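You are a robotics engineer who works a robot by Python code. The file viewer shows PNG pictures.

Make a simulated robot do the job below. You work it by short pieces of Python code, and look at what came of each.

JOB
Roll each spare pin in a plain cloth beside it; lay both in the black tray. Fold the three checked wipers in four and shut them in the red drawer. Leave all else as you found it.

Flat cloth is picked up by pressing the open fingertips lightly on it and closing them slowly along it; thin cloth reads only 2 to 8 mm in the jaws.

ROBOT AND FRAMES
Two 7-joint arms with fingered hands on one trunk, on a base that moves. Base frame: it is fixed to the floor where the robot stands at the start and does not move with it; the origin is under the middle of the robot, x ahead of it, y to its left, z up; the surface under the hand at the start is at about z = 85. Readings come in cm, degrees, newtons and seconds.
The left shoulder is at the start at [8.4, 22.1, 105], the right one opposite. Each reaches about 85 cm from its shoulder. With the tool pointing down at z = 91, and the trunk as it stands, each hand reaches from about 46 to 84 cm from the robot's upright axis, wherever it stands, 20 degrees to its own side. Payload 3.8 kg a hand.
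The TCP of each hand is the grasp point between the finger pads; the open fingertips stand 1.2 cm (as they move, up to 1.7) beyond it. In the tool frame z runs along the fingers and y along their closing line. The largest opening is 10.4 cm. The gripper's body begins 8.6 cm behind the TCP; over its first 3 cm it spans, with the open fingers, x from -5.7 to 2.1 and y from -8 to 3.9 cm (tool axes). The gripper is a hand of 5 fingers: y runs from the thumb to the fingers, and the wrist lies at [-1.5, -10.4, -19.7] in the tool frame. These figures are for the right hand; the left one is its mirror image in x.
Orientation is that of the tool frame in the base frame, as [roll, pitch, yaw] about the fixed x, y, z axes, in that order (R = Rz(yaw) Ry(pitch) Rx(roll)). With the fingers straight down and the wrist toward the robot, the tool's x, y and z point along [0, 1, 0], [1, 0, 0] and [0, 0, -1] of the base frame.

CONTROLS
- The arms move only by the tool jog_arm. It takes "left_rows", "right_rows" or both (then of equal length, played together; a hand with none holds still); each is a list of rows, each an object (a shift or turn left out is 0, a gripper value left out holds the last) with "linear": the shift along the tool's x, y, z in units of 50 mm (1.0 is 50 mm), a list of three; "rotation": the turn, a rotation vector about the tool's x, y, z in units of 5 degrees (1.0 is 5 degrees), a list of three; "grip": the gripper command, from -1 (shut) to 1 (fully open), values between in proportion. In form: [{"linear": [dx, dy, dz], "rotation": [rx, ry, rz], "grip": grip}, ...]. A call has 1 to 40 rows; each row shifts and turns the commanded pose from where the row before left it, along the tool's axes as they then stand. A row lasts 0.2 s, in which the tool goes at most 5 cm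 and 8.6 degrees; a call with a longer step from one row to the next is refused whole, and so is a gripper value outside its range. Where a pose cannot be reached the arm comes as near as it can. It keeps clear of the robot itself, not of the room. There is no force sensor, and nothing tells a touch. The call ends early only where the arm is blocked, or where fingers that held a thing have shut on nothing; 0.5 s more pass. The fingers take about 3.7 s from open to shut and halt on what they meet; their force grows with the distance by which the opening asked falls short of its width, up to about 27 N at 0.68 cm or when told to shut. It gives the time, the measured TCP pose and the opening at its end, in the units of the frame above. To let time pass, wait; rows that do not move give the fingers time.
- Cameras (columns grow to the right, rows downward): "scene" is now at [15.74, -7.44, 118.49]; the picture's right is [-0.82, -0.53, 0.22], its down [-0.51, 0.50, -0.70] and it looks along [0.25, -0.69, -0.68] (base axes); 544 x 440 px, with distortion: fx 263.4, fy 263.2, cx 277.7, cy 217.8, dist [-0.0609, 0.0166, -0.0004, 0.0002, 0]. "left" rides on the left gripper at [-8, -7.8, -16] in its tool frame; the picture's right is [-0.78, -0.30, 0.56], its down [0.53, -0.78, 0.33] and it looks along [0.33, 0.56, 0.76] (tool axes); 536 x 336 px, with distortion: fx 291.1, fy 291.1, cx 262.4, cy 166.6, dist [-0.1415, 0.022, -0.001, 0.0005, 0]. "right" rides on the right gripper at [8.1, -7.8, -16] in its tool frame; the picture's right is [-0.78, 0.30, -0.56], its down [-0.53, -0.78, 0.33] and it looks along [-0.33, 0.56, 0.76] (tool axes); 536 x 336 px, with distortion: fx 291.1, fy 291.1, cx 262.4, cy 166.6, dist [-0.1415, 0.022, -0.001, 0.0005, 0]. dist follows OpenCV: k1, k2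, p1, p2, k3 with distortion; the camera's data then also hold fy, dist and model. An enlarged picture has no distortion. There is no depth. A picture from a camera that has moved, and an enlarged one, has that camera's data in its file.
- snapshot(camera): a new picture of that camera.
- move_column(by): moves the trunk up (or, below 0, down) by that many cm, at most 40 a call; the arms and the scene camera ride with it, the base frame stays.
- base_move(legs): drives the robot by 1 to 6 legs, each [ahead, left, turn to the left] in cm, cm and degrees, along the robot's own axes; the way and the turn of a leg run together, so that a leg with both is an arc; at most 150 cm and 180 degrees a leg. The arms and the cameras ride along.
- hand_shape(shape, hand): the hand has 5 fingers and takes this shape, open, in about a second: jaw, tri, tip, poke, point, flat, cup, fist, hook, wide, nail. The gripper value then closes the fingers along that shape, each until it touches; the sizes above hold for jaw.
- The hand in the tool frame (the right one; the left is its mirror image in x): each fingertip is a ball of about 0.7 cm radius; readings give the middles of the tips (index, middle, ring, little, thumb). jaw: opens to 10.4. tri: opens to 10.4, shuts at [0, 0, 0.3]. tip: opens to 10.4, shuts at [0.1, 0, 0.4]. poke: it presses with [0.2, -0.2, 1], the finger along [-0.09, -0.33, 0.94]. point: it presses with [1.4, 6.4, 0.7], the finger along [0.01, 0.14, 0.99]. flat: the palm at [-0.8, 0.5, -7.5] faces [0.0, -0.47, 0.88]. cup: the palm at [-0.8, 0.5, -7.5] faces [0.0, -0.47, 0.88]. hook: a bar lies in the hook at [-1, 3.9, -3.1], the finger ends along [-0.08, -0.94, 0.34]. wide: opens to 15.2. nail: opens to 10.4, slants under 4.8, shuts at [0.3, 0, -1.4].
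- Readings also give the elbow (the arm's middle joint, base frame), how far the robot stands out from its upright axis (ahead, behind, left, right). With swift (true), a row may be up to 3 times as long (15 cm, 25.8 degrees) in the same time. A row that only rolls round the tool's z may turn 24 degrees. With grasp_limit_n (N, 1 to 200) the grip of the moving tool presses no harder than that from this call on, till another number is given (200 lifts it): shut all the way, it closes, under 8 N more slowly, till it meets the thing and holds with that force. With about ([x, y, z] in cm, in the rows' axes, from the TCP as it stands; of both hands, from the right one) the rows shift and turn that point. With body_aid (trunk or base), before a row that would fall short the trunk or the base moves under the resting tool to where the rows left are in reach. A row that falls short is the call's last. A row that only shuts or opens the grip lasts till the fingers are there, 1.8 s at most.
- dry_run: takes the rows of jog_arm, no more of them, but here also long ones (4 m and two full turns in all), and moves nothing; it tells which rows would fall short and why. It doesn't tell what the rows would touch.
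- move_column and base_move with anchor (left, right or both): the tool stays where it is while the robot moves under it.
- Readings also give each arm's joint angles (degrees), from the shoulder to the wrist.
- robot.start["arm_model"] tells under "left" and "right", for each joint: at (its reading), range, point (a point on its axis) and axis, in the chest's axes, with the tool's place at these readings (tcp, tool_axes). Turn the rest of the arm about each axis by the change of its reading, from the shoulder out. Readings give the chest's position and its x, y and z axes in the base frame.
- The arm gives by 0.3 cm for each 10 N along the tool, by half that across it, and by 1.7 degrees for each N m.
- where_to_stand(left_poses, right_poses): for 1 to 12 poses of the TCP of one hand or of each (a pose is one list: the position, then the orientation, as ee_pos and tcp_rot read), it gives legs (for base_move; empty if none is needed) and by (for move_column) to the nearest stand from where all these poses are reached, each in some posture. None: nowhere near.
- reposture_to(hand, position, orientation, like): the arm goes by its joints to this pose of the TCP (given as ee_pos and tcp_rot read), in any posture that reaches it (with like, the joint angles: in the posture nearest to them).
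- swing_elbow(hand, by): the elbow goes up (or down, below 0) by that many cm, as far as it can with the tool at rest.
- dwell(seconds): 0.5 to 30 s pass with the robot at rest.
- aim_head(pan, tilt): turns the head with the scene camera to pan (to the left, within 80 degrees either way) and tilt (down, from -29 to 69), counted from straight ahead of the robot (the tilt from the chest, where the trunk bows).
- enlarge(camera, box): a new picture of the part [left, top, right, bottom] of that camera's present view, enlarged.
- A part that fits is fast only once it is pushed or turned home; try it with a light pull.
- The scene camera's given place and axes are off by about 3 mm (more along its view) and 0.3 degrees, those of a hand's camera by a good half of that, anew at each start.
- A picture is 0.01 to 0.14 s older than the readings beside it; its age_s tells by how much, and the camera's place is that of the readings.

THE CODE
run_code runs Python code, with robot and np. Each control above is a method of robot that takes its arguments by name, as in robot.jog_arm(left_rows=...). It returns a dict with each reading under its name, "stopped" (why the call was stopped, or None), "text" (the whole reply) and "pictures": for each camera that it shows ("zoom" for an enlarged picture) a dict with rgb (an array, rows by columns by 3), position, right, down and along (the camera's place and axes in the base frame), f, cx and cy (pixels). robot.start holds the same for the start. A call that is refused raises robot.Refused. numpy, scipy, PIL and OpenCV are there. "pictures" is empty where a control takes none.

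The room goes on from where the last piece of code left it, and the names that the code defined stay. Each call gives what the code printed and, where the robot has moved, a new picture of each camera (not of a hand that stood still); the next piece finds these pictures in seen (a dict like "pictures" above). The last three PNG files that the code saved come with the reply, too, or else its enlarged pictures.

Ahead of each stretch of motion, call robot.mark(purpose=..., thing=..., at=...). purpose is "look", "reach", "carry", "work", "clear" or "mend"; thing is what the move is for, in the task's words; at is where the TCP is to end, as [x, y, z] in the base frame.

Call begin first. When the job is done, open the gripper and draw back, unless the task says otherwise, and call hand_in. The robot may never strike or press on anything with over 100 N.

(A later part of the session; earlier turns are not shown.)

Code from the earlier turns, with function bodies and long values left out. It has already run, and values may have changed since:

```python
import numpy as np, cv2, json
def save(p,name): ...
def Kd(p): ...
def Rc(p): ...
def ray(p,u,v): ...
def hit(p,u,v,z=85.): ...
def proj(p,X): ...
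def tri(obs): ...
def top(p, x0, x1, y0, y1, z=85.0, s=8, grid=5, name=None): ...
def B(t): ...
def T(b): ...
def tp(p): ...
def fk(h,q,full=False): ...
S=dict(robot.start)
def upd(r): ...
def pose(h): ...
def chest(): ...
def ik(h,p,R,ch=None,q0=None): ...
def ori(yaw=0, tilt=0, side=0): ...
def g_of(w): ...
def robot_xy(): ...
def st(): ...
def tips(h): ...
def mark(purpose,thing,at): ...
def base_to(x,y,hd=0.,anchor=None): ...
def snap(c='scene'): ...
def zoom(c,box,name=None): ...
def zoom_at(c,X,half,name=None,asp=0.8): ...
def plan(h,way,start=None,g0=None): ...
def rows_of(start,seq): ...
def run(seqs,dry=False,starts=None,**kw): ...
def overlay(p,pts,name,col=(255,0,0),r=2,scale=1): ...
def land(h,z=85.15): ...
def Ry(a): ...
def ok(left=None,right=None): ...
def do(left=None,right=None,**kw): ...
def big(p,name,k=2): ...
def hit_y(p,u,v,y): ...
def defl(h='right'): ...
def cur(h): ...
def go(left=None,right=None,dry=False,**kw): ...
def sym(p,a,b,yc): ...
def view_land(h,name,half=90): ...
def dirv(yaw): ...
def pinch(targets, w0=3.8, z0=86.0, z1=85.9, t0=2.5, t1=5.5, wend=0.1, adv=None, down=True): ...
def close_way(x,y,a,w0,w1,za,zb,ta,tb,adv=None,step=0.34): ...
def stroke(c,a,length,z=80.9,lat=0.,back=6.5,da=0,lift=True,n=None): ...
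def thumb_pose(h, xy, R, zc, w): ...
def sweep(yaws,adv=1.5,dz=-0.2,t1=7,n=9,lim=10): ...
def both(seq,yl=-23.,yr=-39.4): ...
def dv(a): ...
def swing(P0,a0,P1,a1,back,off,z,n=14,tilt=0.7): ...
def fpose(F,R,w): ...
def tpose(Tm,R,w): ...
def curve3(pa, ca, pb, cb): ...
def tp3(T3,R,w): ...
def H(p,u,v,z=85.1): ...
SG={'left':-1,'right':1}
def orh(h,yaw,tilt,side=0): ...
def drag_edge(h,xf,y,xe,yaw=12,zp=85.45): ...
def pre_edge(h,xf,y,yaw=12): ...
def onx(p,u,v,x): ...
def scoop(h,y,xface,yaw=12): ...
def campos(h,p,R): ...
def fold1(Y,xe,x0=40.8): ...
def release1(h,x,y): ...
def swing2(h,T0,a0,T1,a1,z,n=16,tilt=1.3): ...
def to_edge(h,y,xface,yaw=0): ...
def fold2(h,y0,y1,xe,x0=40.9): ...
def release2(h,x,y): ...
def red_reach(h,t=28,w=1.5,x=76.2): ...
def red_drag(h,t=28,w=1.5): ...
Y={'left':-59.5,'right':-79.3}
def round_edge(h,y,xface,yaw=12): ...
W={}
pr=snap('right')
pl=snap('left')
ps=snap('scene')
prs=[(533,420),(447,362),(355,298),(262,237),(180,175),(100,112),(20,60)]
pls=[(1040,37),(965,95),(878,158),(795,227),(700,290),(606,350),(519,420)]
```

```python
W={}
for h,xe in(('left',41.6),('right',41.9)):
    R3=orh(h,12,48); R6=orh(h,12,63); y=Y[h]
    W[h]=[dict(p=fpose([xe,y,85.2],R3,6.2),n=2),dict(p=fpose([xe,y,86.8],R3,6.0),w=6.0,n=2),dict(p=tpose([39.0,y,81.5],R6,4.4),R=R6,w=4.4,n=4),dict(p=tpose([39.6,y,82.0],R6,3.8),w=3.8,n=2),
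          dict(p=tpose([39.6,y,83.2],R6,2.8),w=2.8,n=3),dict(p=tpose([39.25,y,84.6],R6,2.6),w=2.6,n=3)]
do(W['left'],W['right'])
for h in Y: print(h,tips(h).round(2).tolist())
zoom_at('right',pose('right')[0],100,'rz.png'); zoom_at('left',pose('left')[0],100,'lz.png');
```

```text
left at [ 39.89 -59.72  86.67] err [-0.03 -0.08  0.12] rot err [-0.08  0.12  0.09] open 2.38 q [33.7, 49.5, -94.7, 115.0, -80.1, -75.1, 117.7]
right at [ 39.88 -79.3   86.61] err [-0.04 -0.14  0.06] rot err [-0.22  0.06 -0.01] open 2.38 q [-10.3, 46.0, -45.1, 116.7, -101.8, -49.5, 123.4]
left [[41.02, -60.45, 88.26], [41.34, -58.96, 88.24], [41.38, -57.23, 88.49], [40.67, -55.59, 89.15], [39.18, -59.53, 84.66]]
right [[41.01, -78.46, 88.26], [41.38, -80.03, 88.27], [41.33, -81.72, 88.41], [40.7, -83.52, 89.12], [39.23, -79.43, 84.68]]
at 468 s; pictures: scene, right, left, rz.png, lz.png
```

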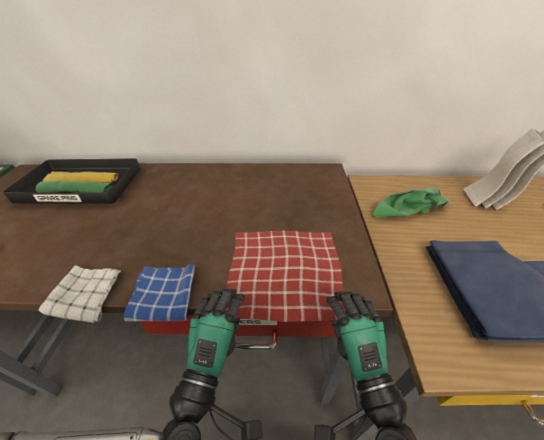

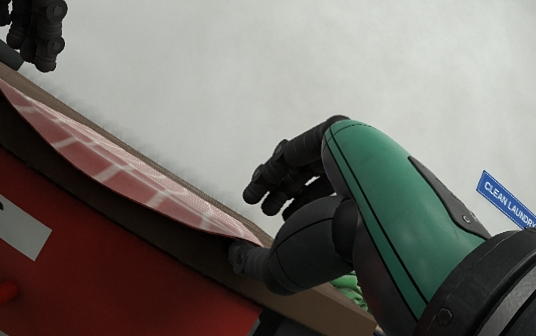

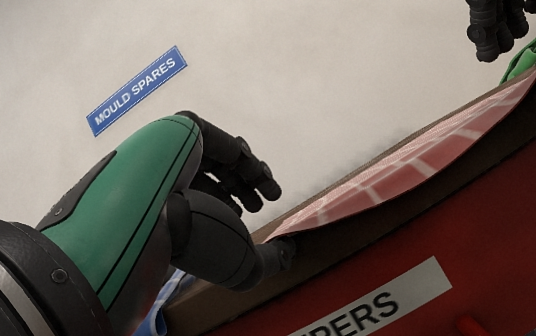

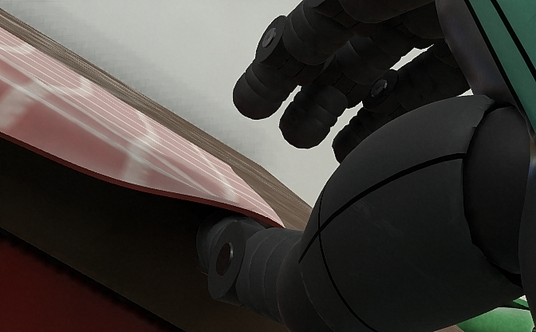

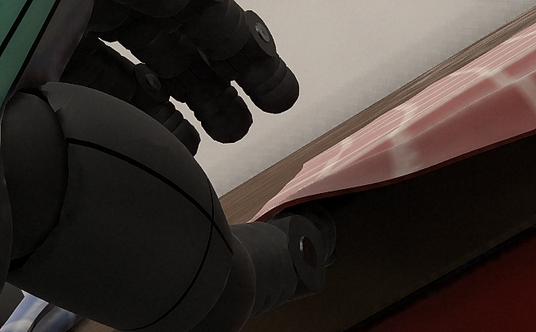

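```python
W={}
for h in Y:
    R5=orh(h,12,56); R4=orh(h,12,52); y=Y[h]
    W[h]=[dict(p=tpose([39.6,y,85.9],R5,2.3),R=R5,w=2.3,n=3),dict(p=tpose([40.6,y,86.3],R4,1.6),R=R4,w=1.6,n=3),dict(p=tpose([40.7,y,86.3],R4,0),w=0,n=5),dict(n=2)]
do(W['left'],W['right'],grasp_limit_n=10)
for h in Y: print(h,S[h+'_fingertips'])
zoom_at('right',pose('right')[0],100,'rz.png'); zoom_at('left',pose('left')[0],100,'lz.png')
ps=snap('scene'); top(ps,34,76,-88,-48,s=20,name='t.png');
```

```text
left at [ 40.91 -59.68  87.17] err [-0.03 -0.13  0.11] rot err [-0.06  0.22 -0.01] open 0.0 q [36.0, 53.0, -91.0, 123.0, -63.9, -68.2, 108.5]
right at [ 40.88 -79.31  87.06] err [-0.06 -0.06 -0.  ] rot err [-0.   -0.    0.09] open 0.0 q [-11.9, 46.8, -39.2, 124.7, -78.7, -40.8, 104.0]
left [[-0.62, 0.47, 0.38], [1.11, 0.24, 0.41], [2.78, -0.03, 0.15], [4.23, 0.16, -1.15], [0.15, -0.88, 0.43]]
right [[0.64, 0.37, 0.53], [-1.07, 0.27, 0.4], [-2.68, 0.0, 0.11], [-4.14, 0.16, -1.22], [0.03, -0.84, 0.52]]
at 472 s; pictures: scene, right, left, rz.png, lz.png, t.png
```

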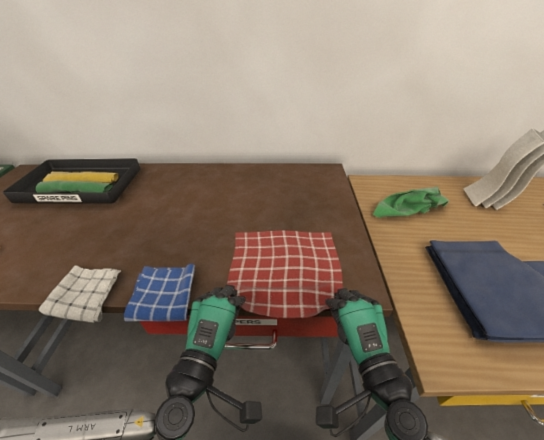

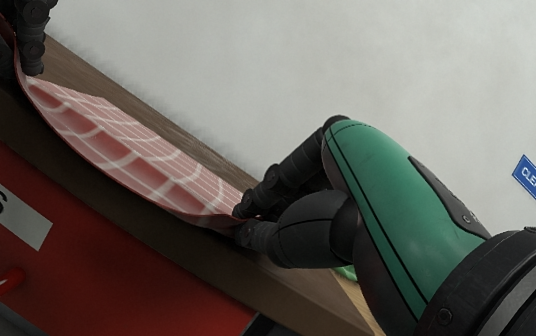

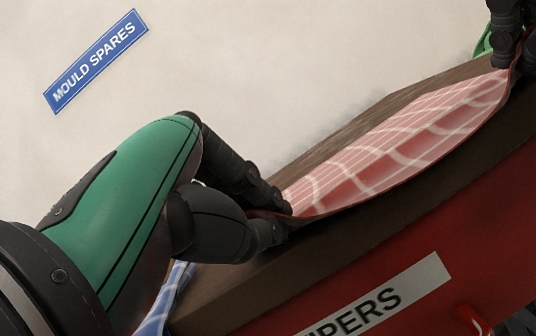

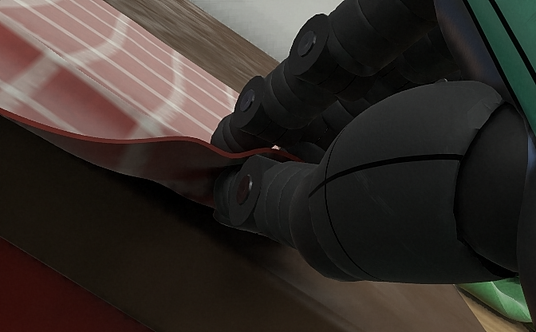

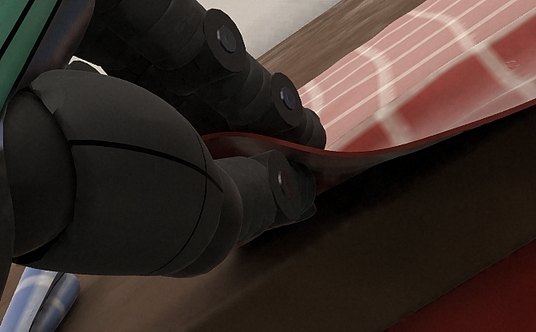

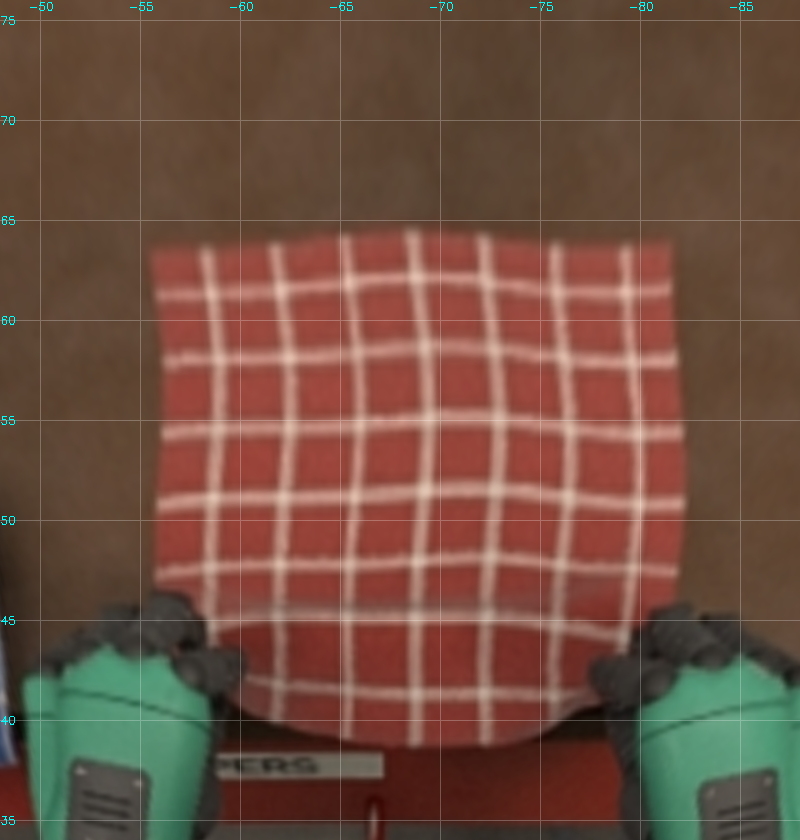

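```python
def fold1(Y,xe,x0=40.9):
    seq=[(0.1,90.5,42,11,0,3),(0.32,93.8,26,9,5,3),(0.58,94.8,7,6,10,3),(0.83,92.3,-14,2,14,3),(1.0,87.9,-33,-2,16,4)]
    return {h:[dict(p=[x0+(xe[h]-x0)*s,Y[h]-SG[h]*(0.2+0.25*s),z],R=orh(h,yw,t,sd),n=n) for s,z,t,yw,sd,n in seq] for h in Y}
W=fold1(Y,{'left':60.6,'right':60.9})
for a,b in zip(W['left'],W['right']): print((campos('left',a['p'],a['R'])-campos('right',b['p'],b['R'])).round(1))
mark('work','red checked wiper',W['right'][-1]['p'])
do(W['left'],W['right'])
zoom_at('scene',[57,-68.5,86],80,'sz.png')
pr=snap('right'); big(pr,'r.png'); pl=snap('left'); big(pl,'l.png')
```

```text
[-0.  10.6  0. ]
[-0.1 11.7  0. ]
[-0.2 12.2  0. ]
[-0.2 12.9  0. ]
[-0.3 14.2  0. ]
left at [ 60.58 -59.28  88.02] err [-0.02 -0.23  0.12] rot err [-0.03 -0.05 -0.18] open 0.0 q [77.5, 12.2, -70.9, 38.5, 77.3, -76.1, 33.1]
right at [ 60.83 -79.76  87.92] err [-0.07 -0.01  0.02] rot err [0.   0.35 0.25] open 0.0 q [67.8, 12.4, -41.3, 41.4, 52.2, -85.3, 26.9]
at 476 s; pictures: scene, right, left, sz.png, r.png, l.png
```

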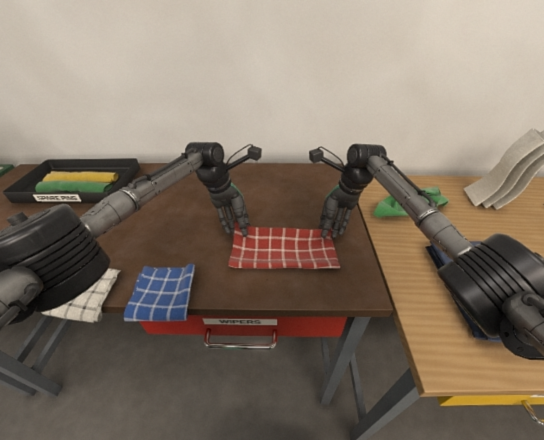

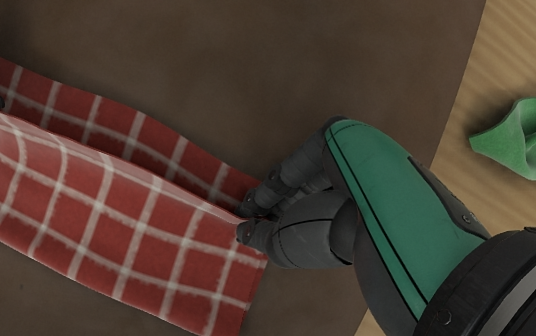

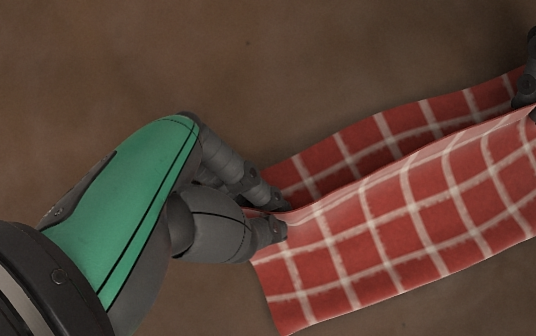

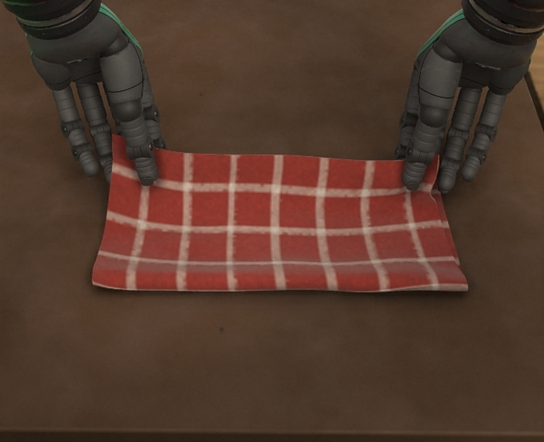

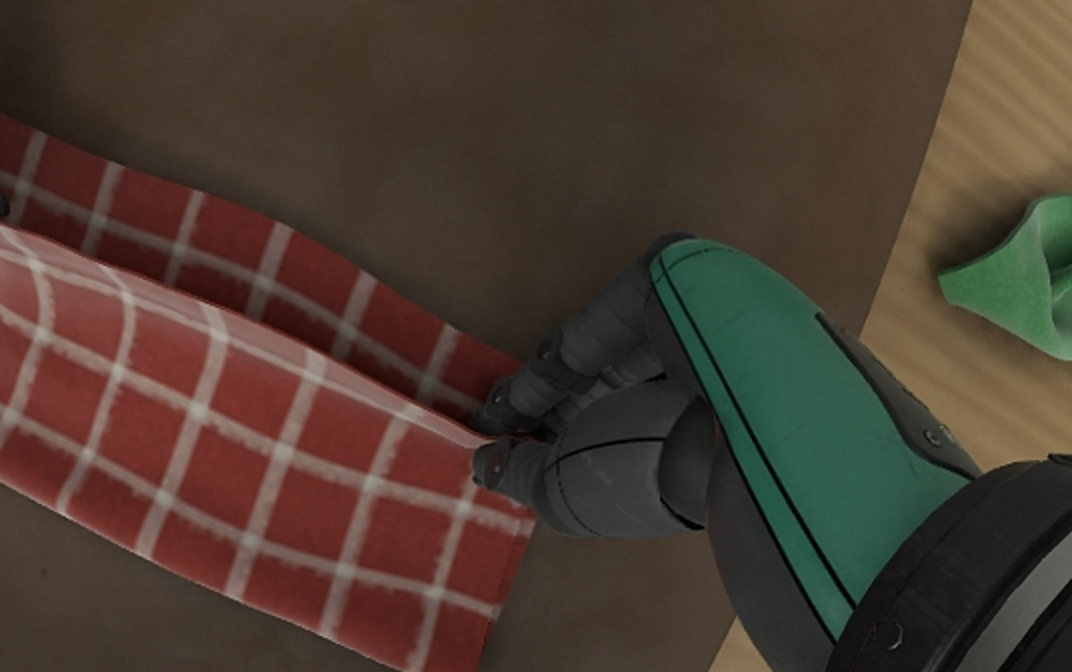

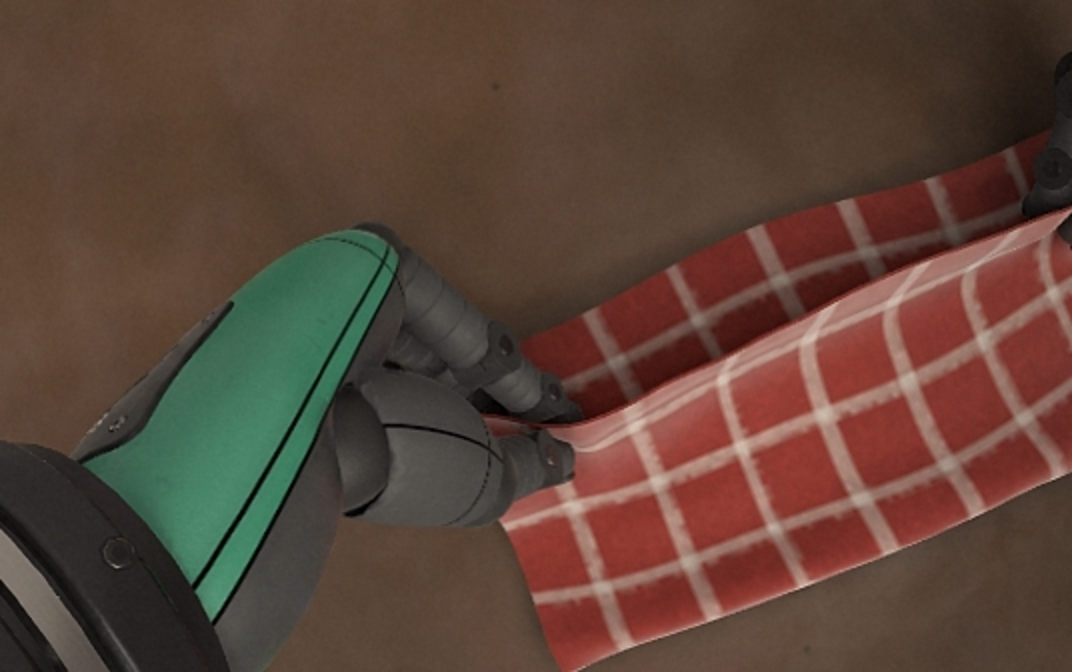

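```python
W={h:release1(h,x,Y[h]-SG[h]*0.45) for h,x in(('left',60.2),('right',60.5))}
W['left'].append(dict(p=[52,-40,98],R=orh('left',20,5,5),w=5,n=7))
W['right'].append(dict(p=[60,-77,93],R=ori(45,0,3),w=9,n=7))
mark('clear','red checked wiper',[60,-77,93])
do(W['left'],W['right'])
ps=snap('scene'); top(ps,40,76,-88,-48,s=22,name='t.png')
pr=snap('right'); big(pr,'r.png'); pl=snap('left'); big(pl,'l.png')
```

```text
left at [ 52.1  -40.24  98.06] err [ 0.1  -0.24  0.06] rot err [-0.01  0.02  0.02] open 4.9 q [69.8, 74.0, -68.0, 107.9, 77.6, -48.0, 15.5]
right at [ 59.99 -77.1   93.  ] err [-0.01 -0.1   0.  ] rot err [0.07 0.07 0.29] open 9.14 q [57.6, 27.6, -43.7, 77.7, 62.5, -69.5, -13.0]
at 480 s; pictures: scene, right, left, t.png, r.png, l.png
```

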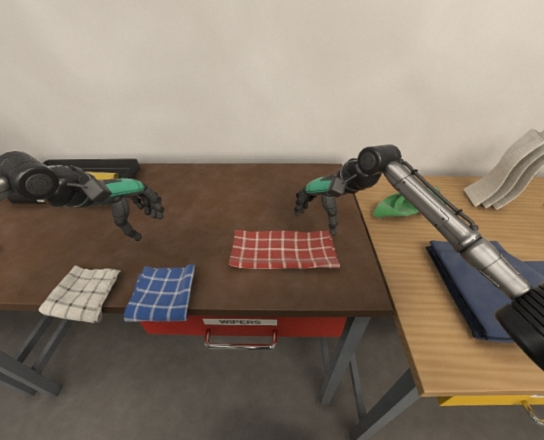

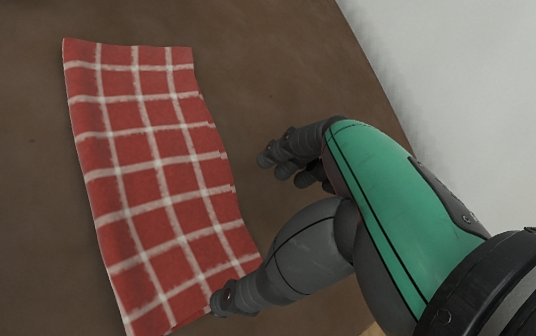

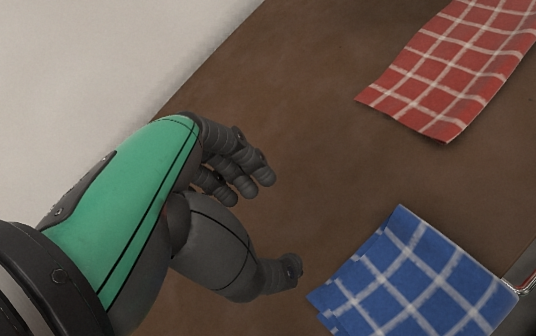

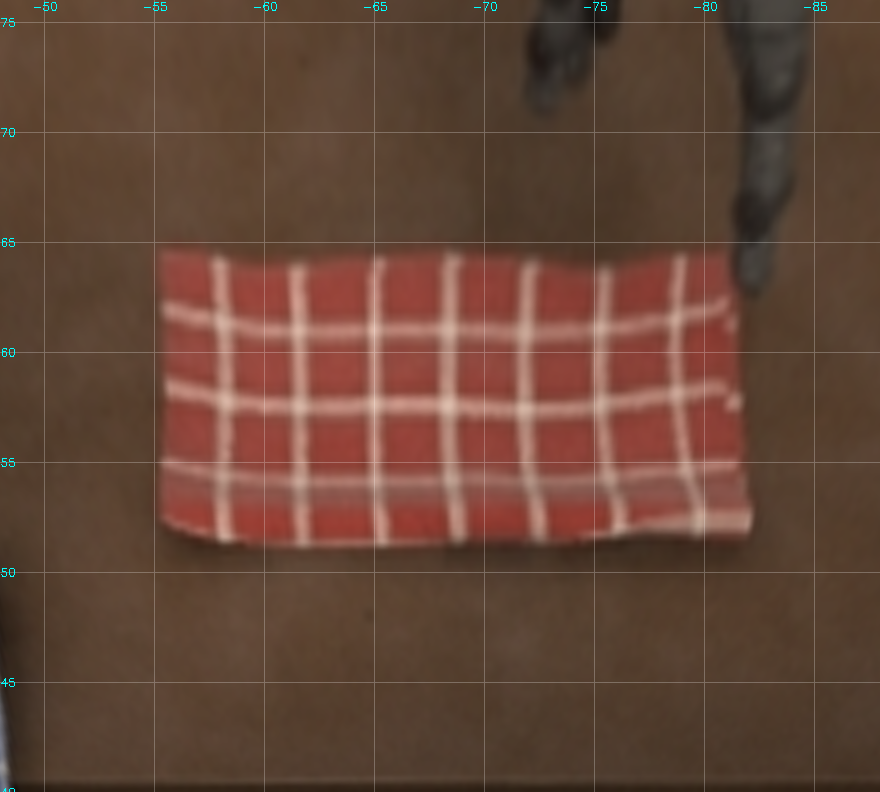

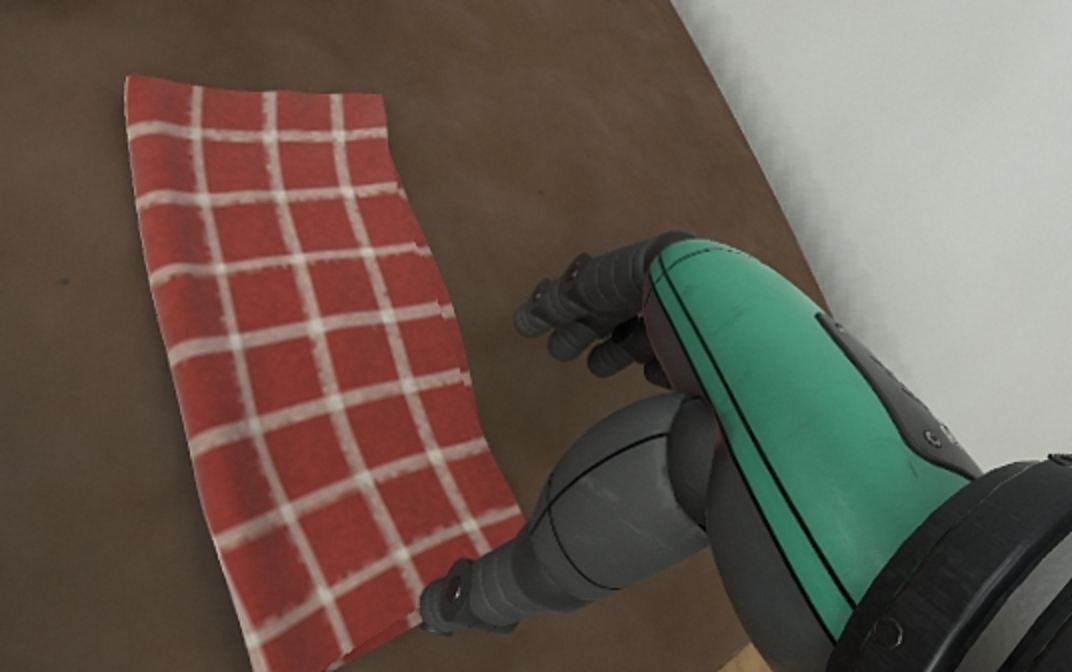

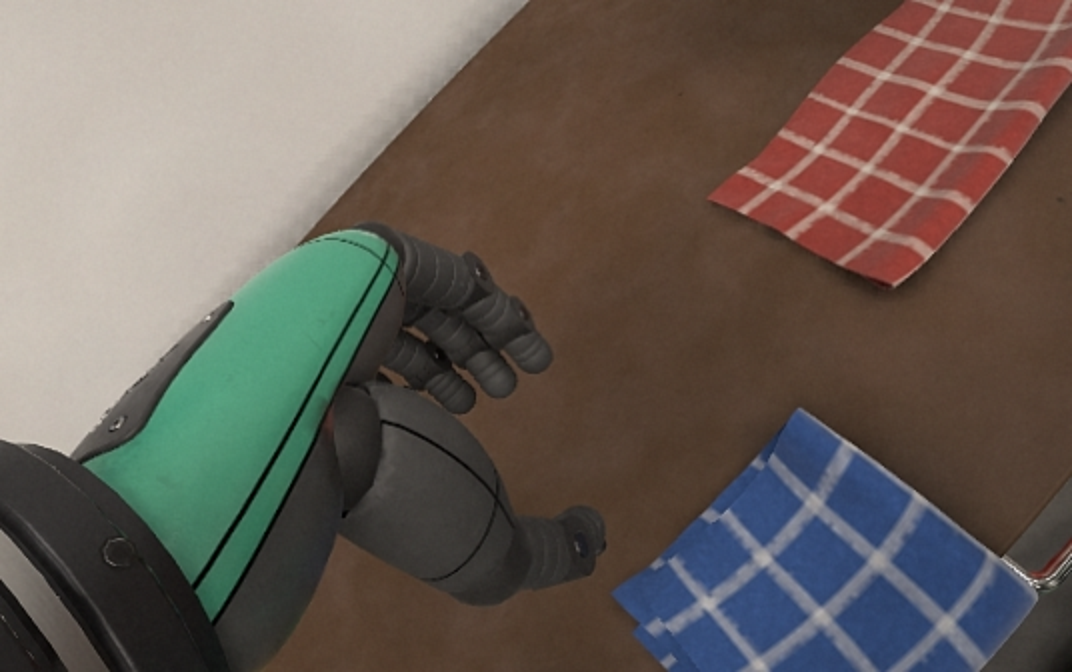

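```python
a0=90; T0=np.array([57.0,-78.9]); q0=T0+5.75*dv(a0)
Rr=[dict(p=[q0[0]+0.5,q0[1]-0.5,89.5],R=ori(a0-6,1.3),w=10,n=6),dict(p=[q0[0],q0[1],87.0],R=ori(a0,1.3),n=2),dict(p=[q0[0],q0[1],85.8],n=2)]
SW=swing2('right',T0,a0,[40.9,-70],-2,85.75,n=17,tilt=1.2)
print(ok(None,Rr+SW))
mark('reach','red checked wiper',[q0[0],q0[1],85.8])
do(None,Rr); print(tips('right').round(2))
mark('work','red checked wiper',SW[-1]['p'])
do(None,SW); print(tips('right').round(2))
ps=snap('scene'); top(ps,34,72,-88,-44,s=20,name='t.png')
pr=snap('right'); big(pr,'r.png'); pl=snap('left'); big(pl,'l.png')
```

```text
True
right at [ 56.97 -73.12  86.26] err [-0.03  0.03  0.46] rot err [ 0.1  -0.2   0.29] open 9.58 q [59.9, 16.5, -45.9, 55.1, 80.1, -77.8, -68.7]
[[ 56.43 -67.39  86.11]
 [ 58.02 -67.5   85.9 ]
 [ 59.7  -67.43  86.35]
 [ 61.15 -67.55  88.27]
 [ 56.95 -79.04  85.94]]
right at [ 46.58 -70.28  85.95] err [-0.07 -0.08  0.2 ] rot err [0.21 0.19 0.29] open 8.96 q [32.8, 20.6, -50.6, 110.5, 4.2, -89.2, 55.2]
[[ 52.32 -69.95  85.76]
 [ 52.37 -71.57  85.6 ]
 [ 52.17 -73.21  85.98]
 [ 52.02 -74.68  87.89]
 [ 41.01 -70.03  85.73]]
at 488 s; pictures: scene, right, t.png, r.png, l.png
```

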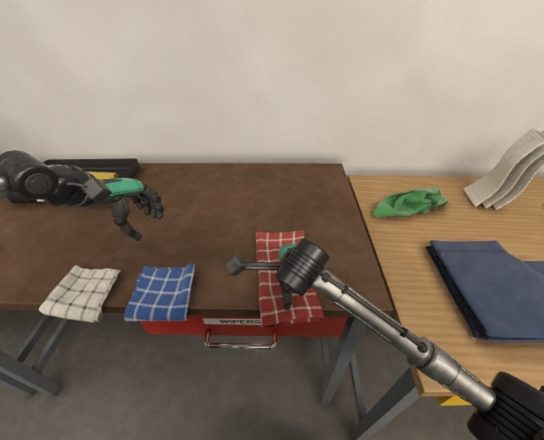

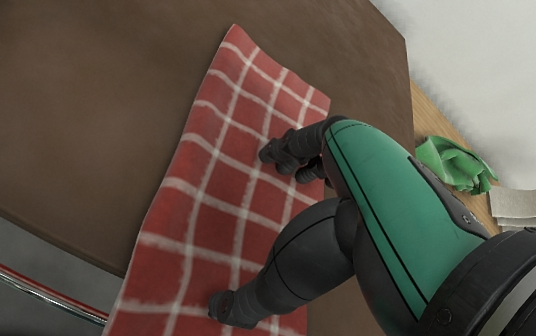

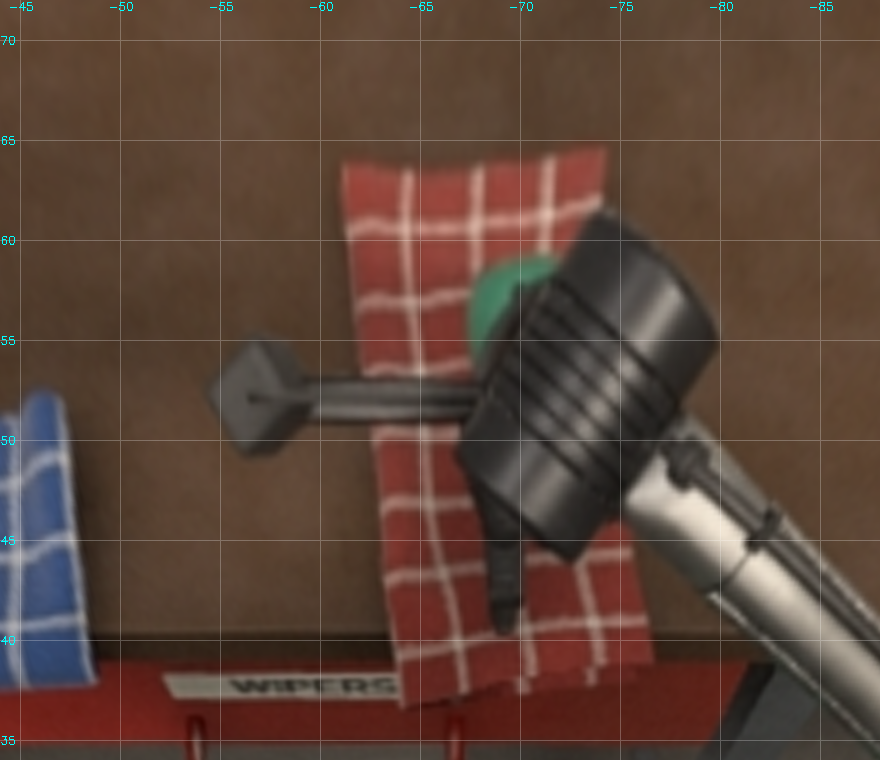

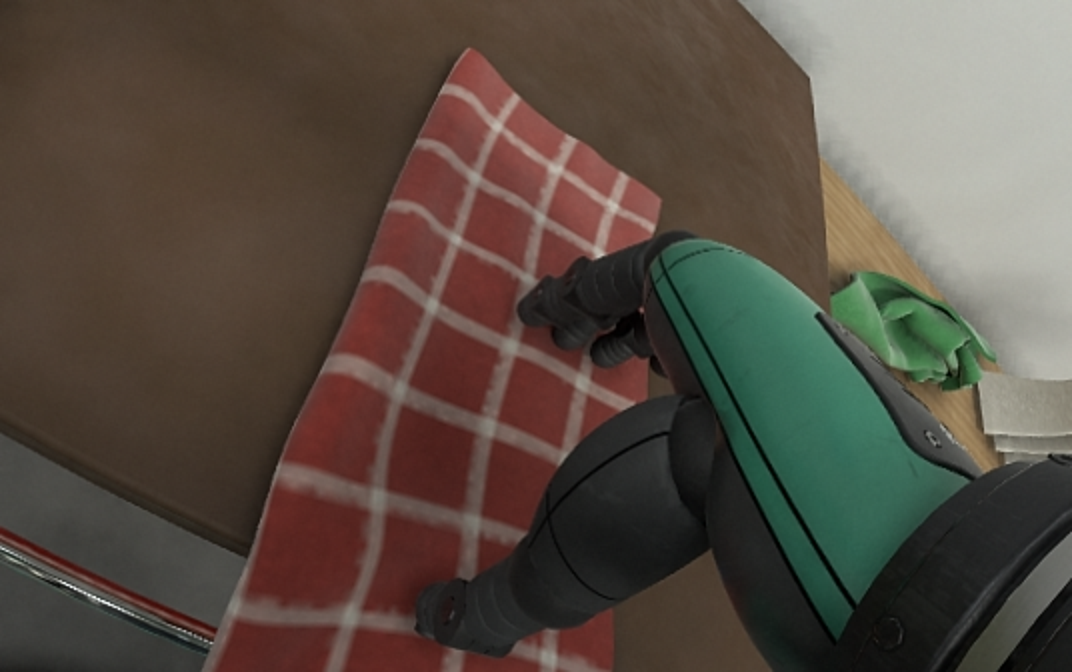

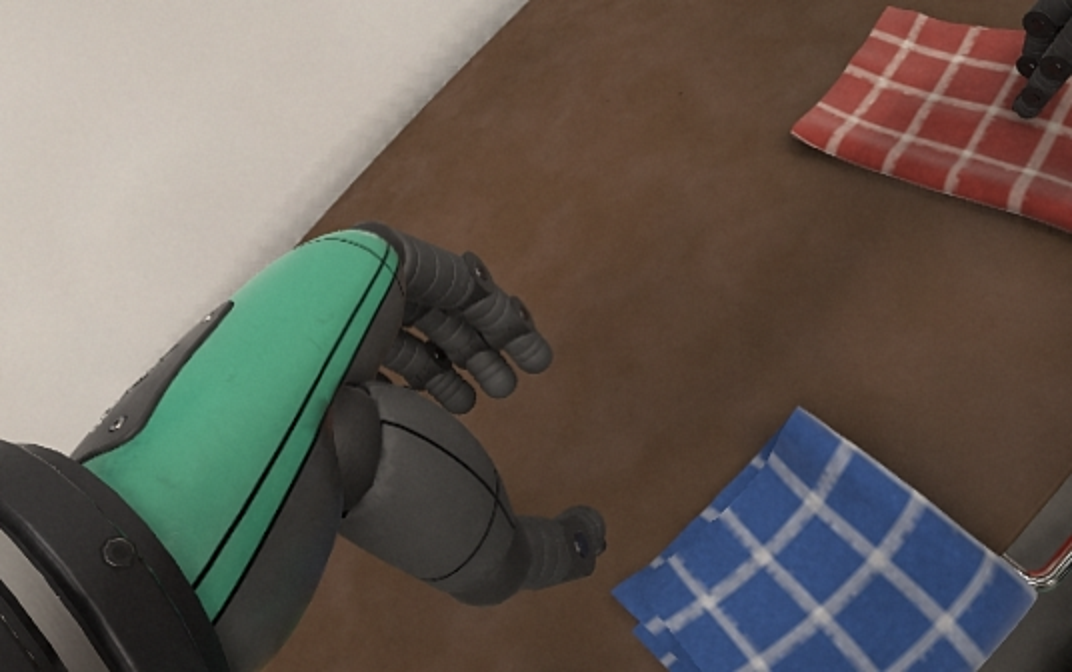

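```python
q=np.array([41.5,-70])+5.75*dv(-8)
yr=-69.9
R1=ori(0,14); R6=ori(0,58)
way=[dict(p=[q[0],q[1],85.75],R=ori(-8,1.2),n=3),dict(p=[q[0],q[1],88.8],n=2),dict(p=fpose([42,yr,90],R1,7),R=R1,w=7,n=4),dict(p=tpose([35.8,yr,82.3],R6,5.2),R=R6,w=5.2,n=7),dict(p=tpose([37.3,yr,81.4],R6,4.8),w=4.8,n=2)]
mark('reach','red checked wiper',way[-1]['p'])
do(None,way); print(tips('right').round(2))
ps=snap('scene'); top(ps,34,72,-88,-44,s=20,name='t.png')
pr=snap('right'); big(pr,'r.png'); zoom_at('right',[39,yr,84],90,'rz.png');
```

```text
right at [ 38.66 -69.97  84.24] err [-0.07 -0.07  0.02] rot err [ 0.    0.1  -0.11] open 4.75 q [19.7, 31.6, -83.1, 108.0, -77.8, -82.0, 102.0]
[[ 40.61 -69.34  86.51]
 [ 40.64 -71.09  86.62]
 [ 40.39 -72.75  86.96]
 [ 39.47 -74.25  87.75]
 [ 37.28 -69.9   81.39]]
at 492 s; pictures: scene, right, t.png, r.png, rz.png
```

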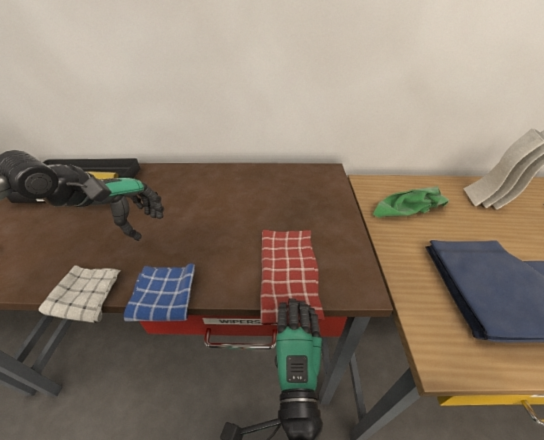

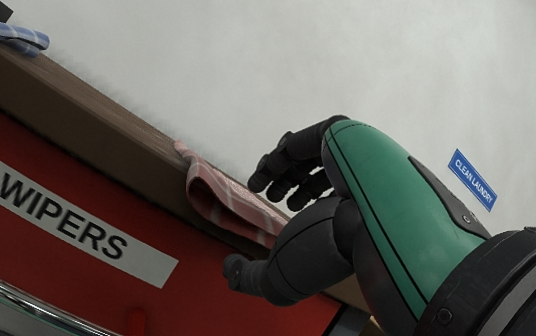

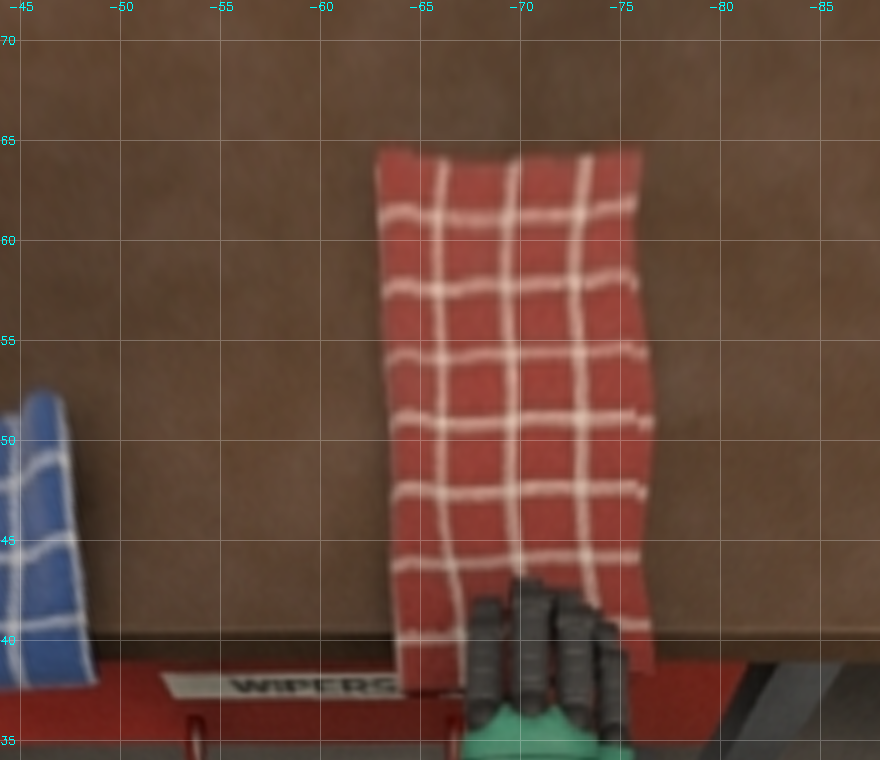

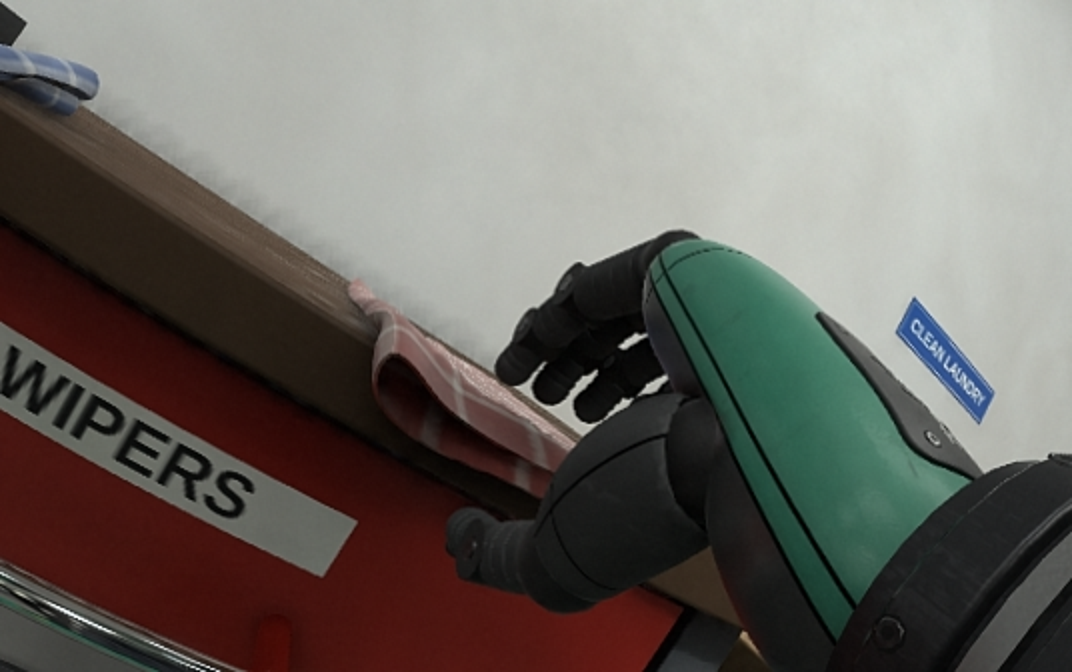

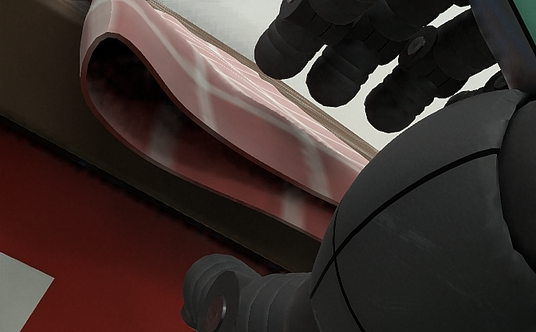

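```python
print([onx(pr,470/2,464/2,x) for x in(38.5,39,39.5)],[onx(pr,450/2,408/2,x) for x in(38,38.5)])
R6=ori(0,63)
way=[dict(p=tpose([39.6,yr,81.3],R6,4.4),R=R6,w=4.4,n=3),dict(p=tpose([39.6,yr,82.9],R6,3.1),w=3.1,n=3),dict(p=tpose([39.2,yr,84.6],R6,2.8),w=2.8,n=3)]
do(None,way); print(tips('right').round(2))
zoom_at('right',[39,yr,85],90,'rz.png');
```

```text
[array([ 38.5 , -68.99,  82.91]), array([ 39.  , -69.2 ,  82.82]), array([ 39.5 , -69.4 ,  82.72])] [array([ 38.  , -67.23,  84.18]), array([ 38.5 , -67.39,  84.13])]
right at [ 39.84 -69.95  86.67] err [-0.08 -0.05  0.03] rot err [-0.    0.1   0.09] open 2.7 q [21.0, 31.6, -82.5, 108.2, -81.3, -82.0, 102.3]
[[ 41.24 -69.4   88.34]
 [ 41.08 -71.04  88.32]
 [ 40.75 -72.72  88.44]
 [ 39.74 -74.21  89.18]
 [ 39.1  -69.96  84.75]]
at 494 s; pictures: scene, right, rz.png
```

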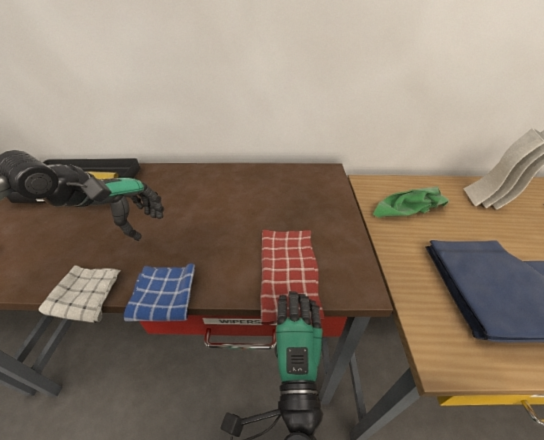

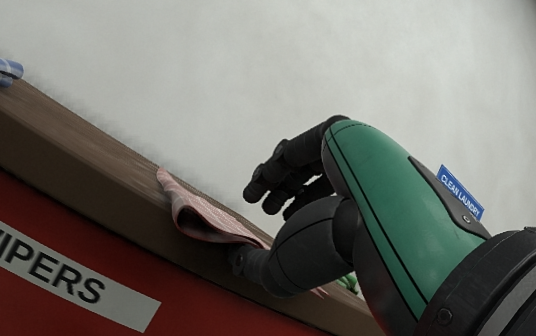

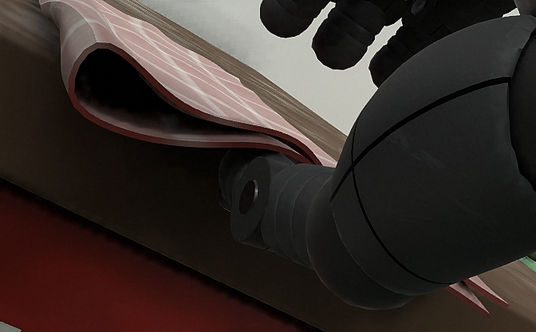

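```python
R5=ori(0,56); R4=ori(0,52)
way=[dict(p=tpose([39.5,yr,85.9],R5,2.4),R=R5,w=2.4,n=3),dict(p=tpose([40.5,yr,86.2],R4,1.6),R=R4,w=1.6,n=3),dict(p=tpose([40.6,yr,86.2],R4,0),w=0,n=5),dict(n=2)]
do(None,way,grasp_limit_n=10); print(S['right_fingertips'])
zoom_at('right',pose('right')[0],100,'rz.png')
ps=snap('scene'); top(ps,34,72,-88,-44,s=20,name='t.png');
```

```text
right at [ 40.73 -69.96  86.97] err [-0.11 -0.06  0.01] rot err [ 0.1  -0.   -0.01] open 0.0 q [21.7, 33.0, -78.7, 115.6, -66.9, -78.8, 93.6]
[[0.64, 0.37, 0.47], [-1.08, 0.35, 0.49], [-2.77, 0.04, 0.06], [-4.34, 0.21, -1.18], [0.07, -0.93, 0.51]]
at 497 s; pictures: scene, right, rz.png, t.png
```

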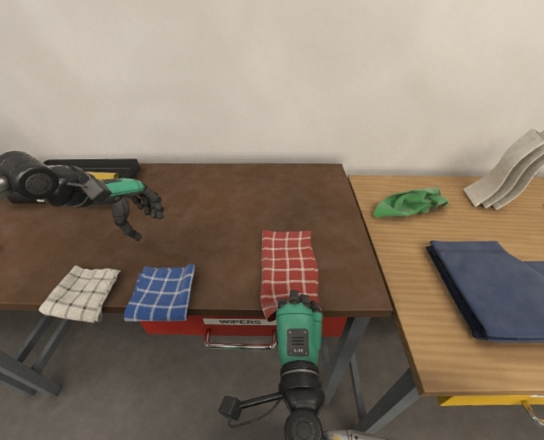

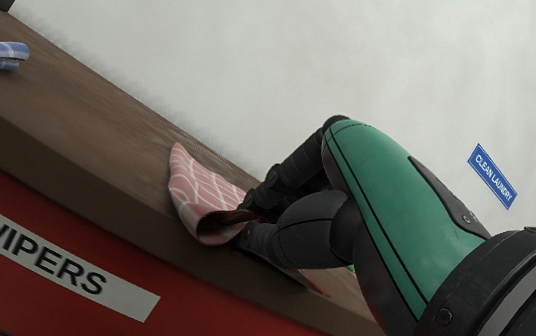

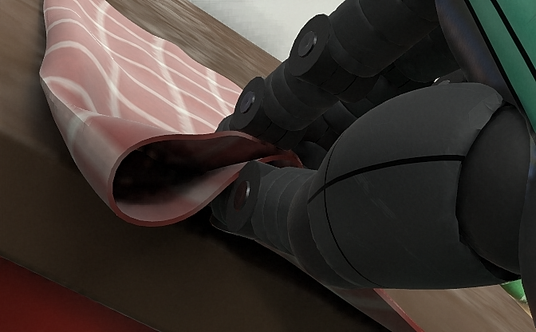

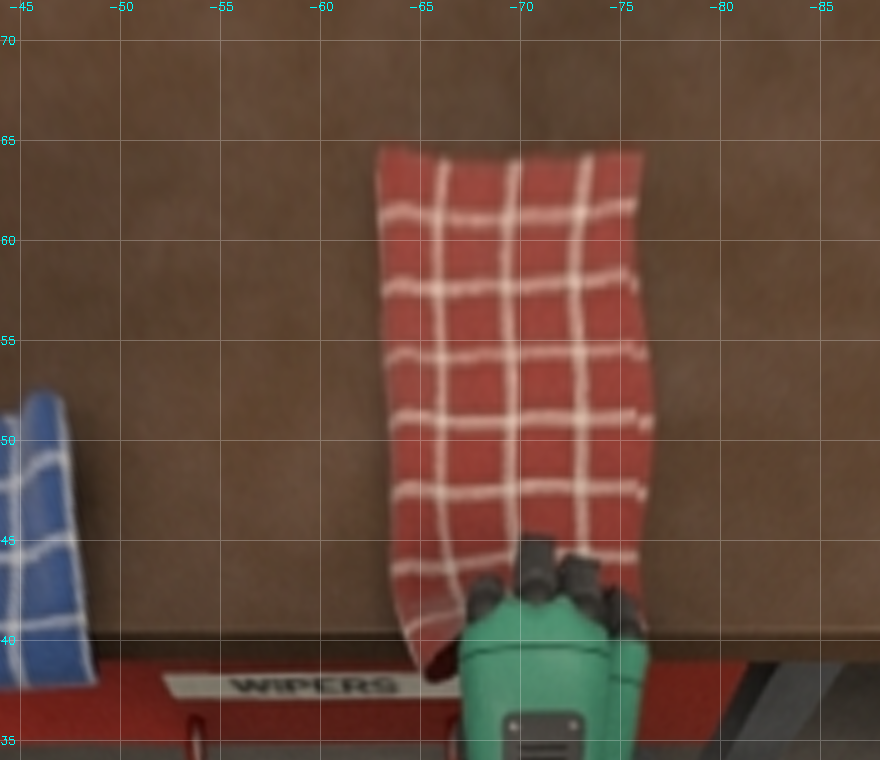

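```python
F=fold2('right',yr,-69.2,61.0)
mark('work','red checked wiper',F[-1]['p'])
do(None,F); print(tips('right').round(1))
sz=zoom_at('scene',[57,-69,86],50,'sz.png'); lz=zoom_at('left',[57,-69,86],80,'lz.png')
pr=snap('right'); big(pr,'r.png')
```

```text
DRY: right hand would fall short: row 16 (row 16: the arm is stretched; short by 0.3 cm and 1.0 degrees; the last pose is in reach with the trunk moved by -15.0 cm; with body_aid the robot looks for a place from which the rows are in reach)
right fingertips at the last pose, as now bent (base frame): [[43.3, -80.9, 88.0], [43.1, -82.7, 88.1], [43.1, -84.3, 88.6], [43.8, -85.8, 89.5], [42.3, -81.5, 88.6]]
Traceback (most recent call last):
  File "code170", line 3, in <module>
    do(None,F); print(tips('right').round(1))
    ~~^^^^^^^^
  File "code25", line 13, in do
    if not ok(left,right): raise RuntimeError('out of reach')
                           ^^^^^^^^^^^^^^^^^^^^^^^^^^^^^^^^^^
RuntimeError: out of reach
at 497 s; pictures: scene
```

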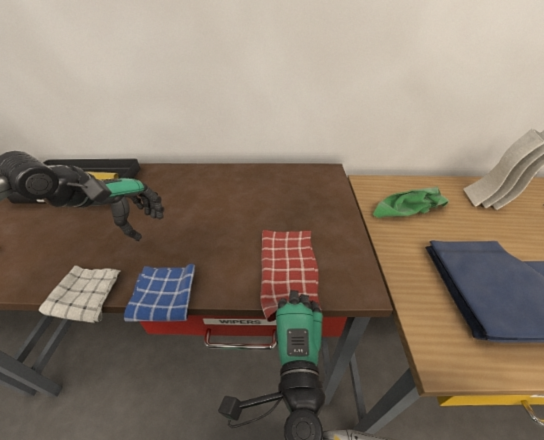

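```python
def fold2(h,y0,y1,xe,x0=40.9,sd=9):
    seq=[(0.1,90.5,42,0,3),(0.32,93.5,27,2,3),(0.57,94.5,10,5,3),(0.82,92.5,-10,9,3),(1.0,88.6,-29,12,4)]
    return [dict(p=[x0+(xe-x0)*s,y0+(y1-y0)*s,z],R=orh(h,yw,t,sd*s),n=n) for s,z,t,yw,n in seq]
F=fold2('right',yr,-69.2,61.0)
do(None,F); print(tips('right').round(1))
sz=zoom_at('scene',[57,-69,86],50,'sz.png'); lz=zoom_at('left',[57,-69,86],80,'lz.png')
pr=snap('right'); big(pr,'r.png')
```

```text
right at [ 60.85 -69.22  88.65] err [-0.15 -0.02  0.05] rot err [ 0.36 -0.15  0.35] open 0.0 q [75.8, -5.4, -44.7, 24.5, 46.1, -79.9, 14.7]
[[ 61.  -68.4  88. ]
 [ 61.1 -70.2  88. ]
 [ 61.1 -72.   88.4]
 [ 62.2 -73.5  89. ]
 [ 60.1 -69.3  88.7]]
at 501 s; pictures: scene, right, sz.png, lz.png, r.png
```

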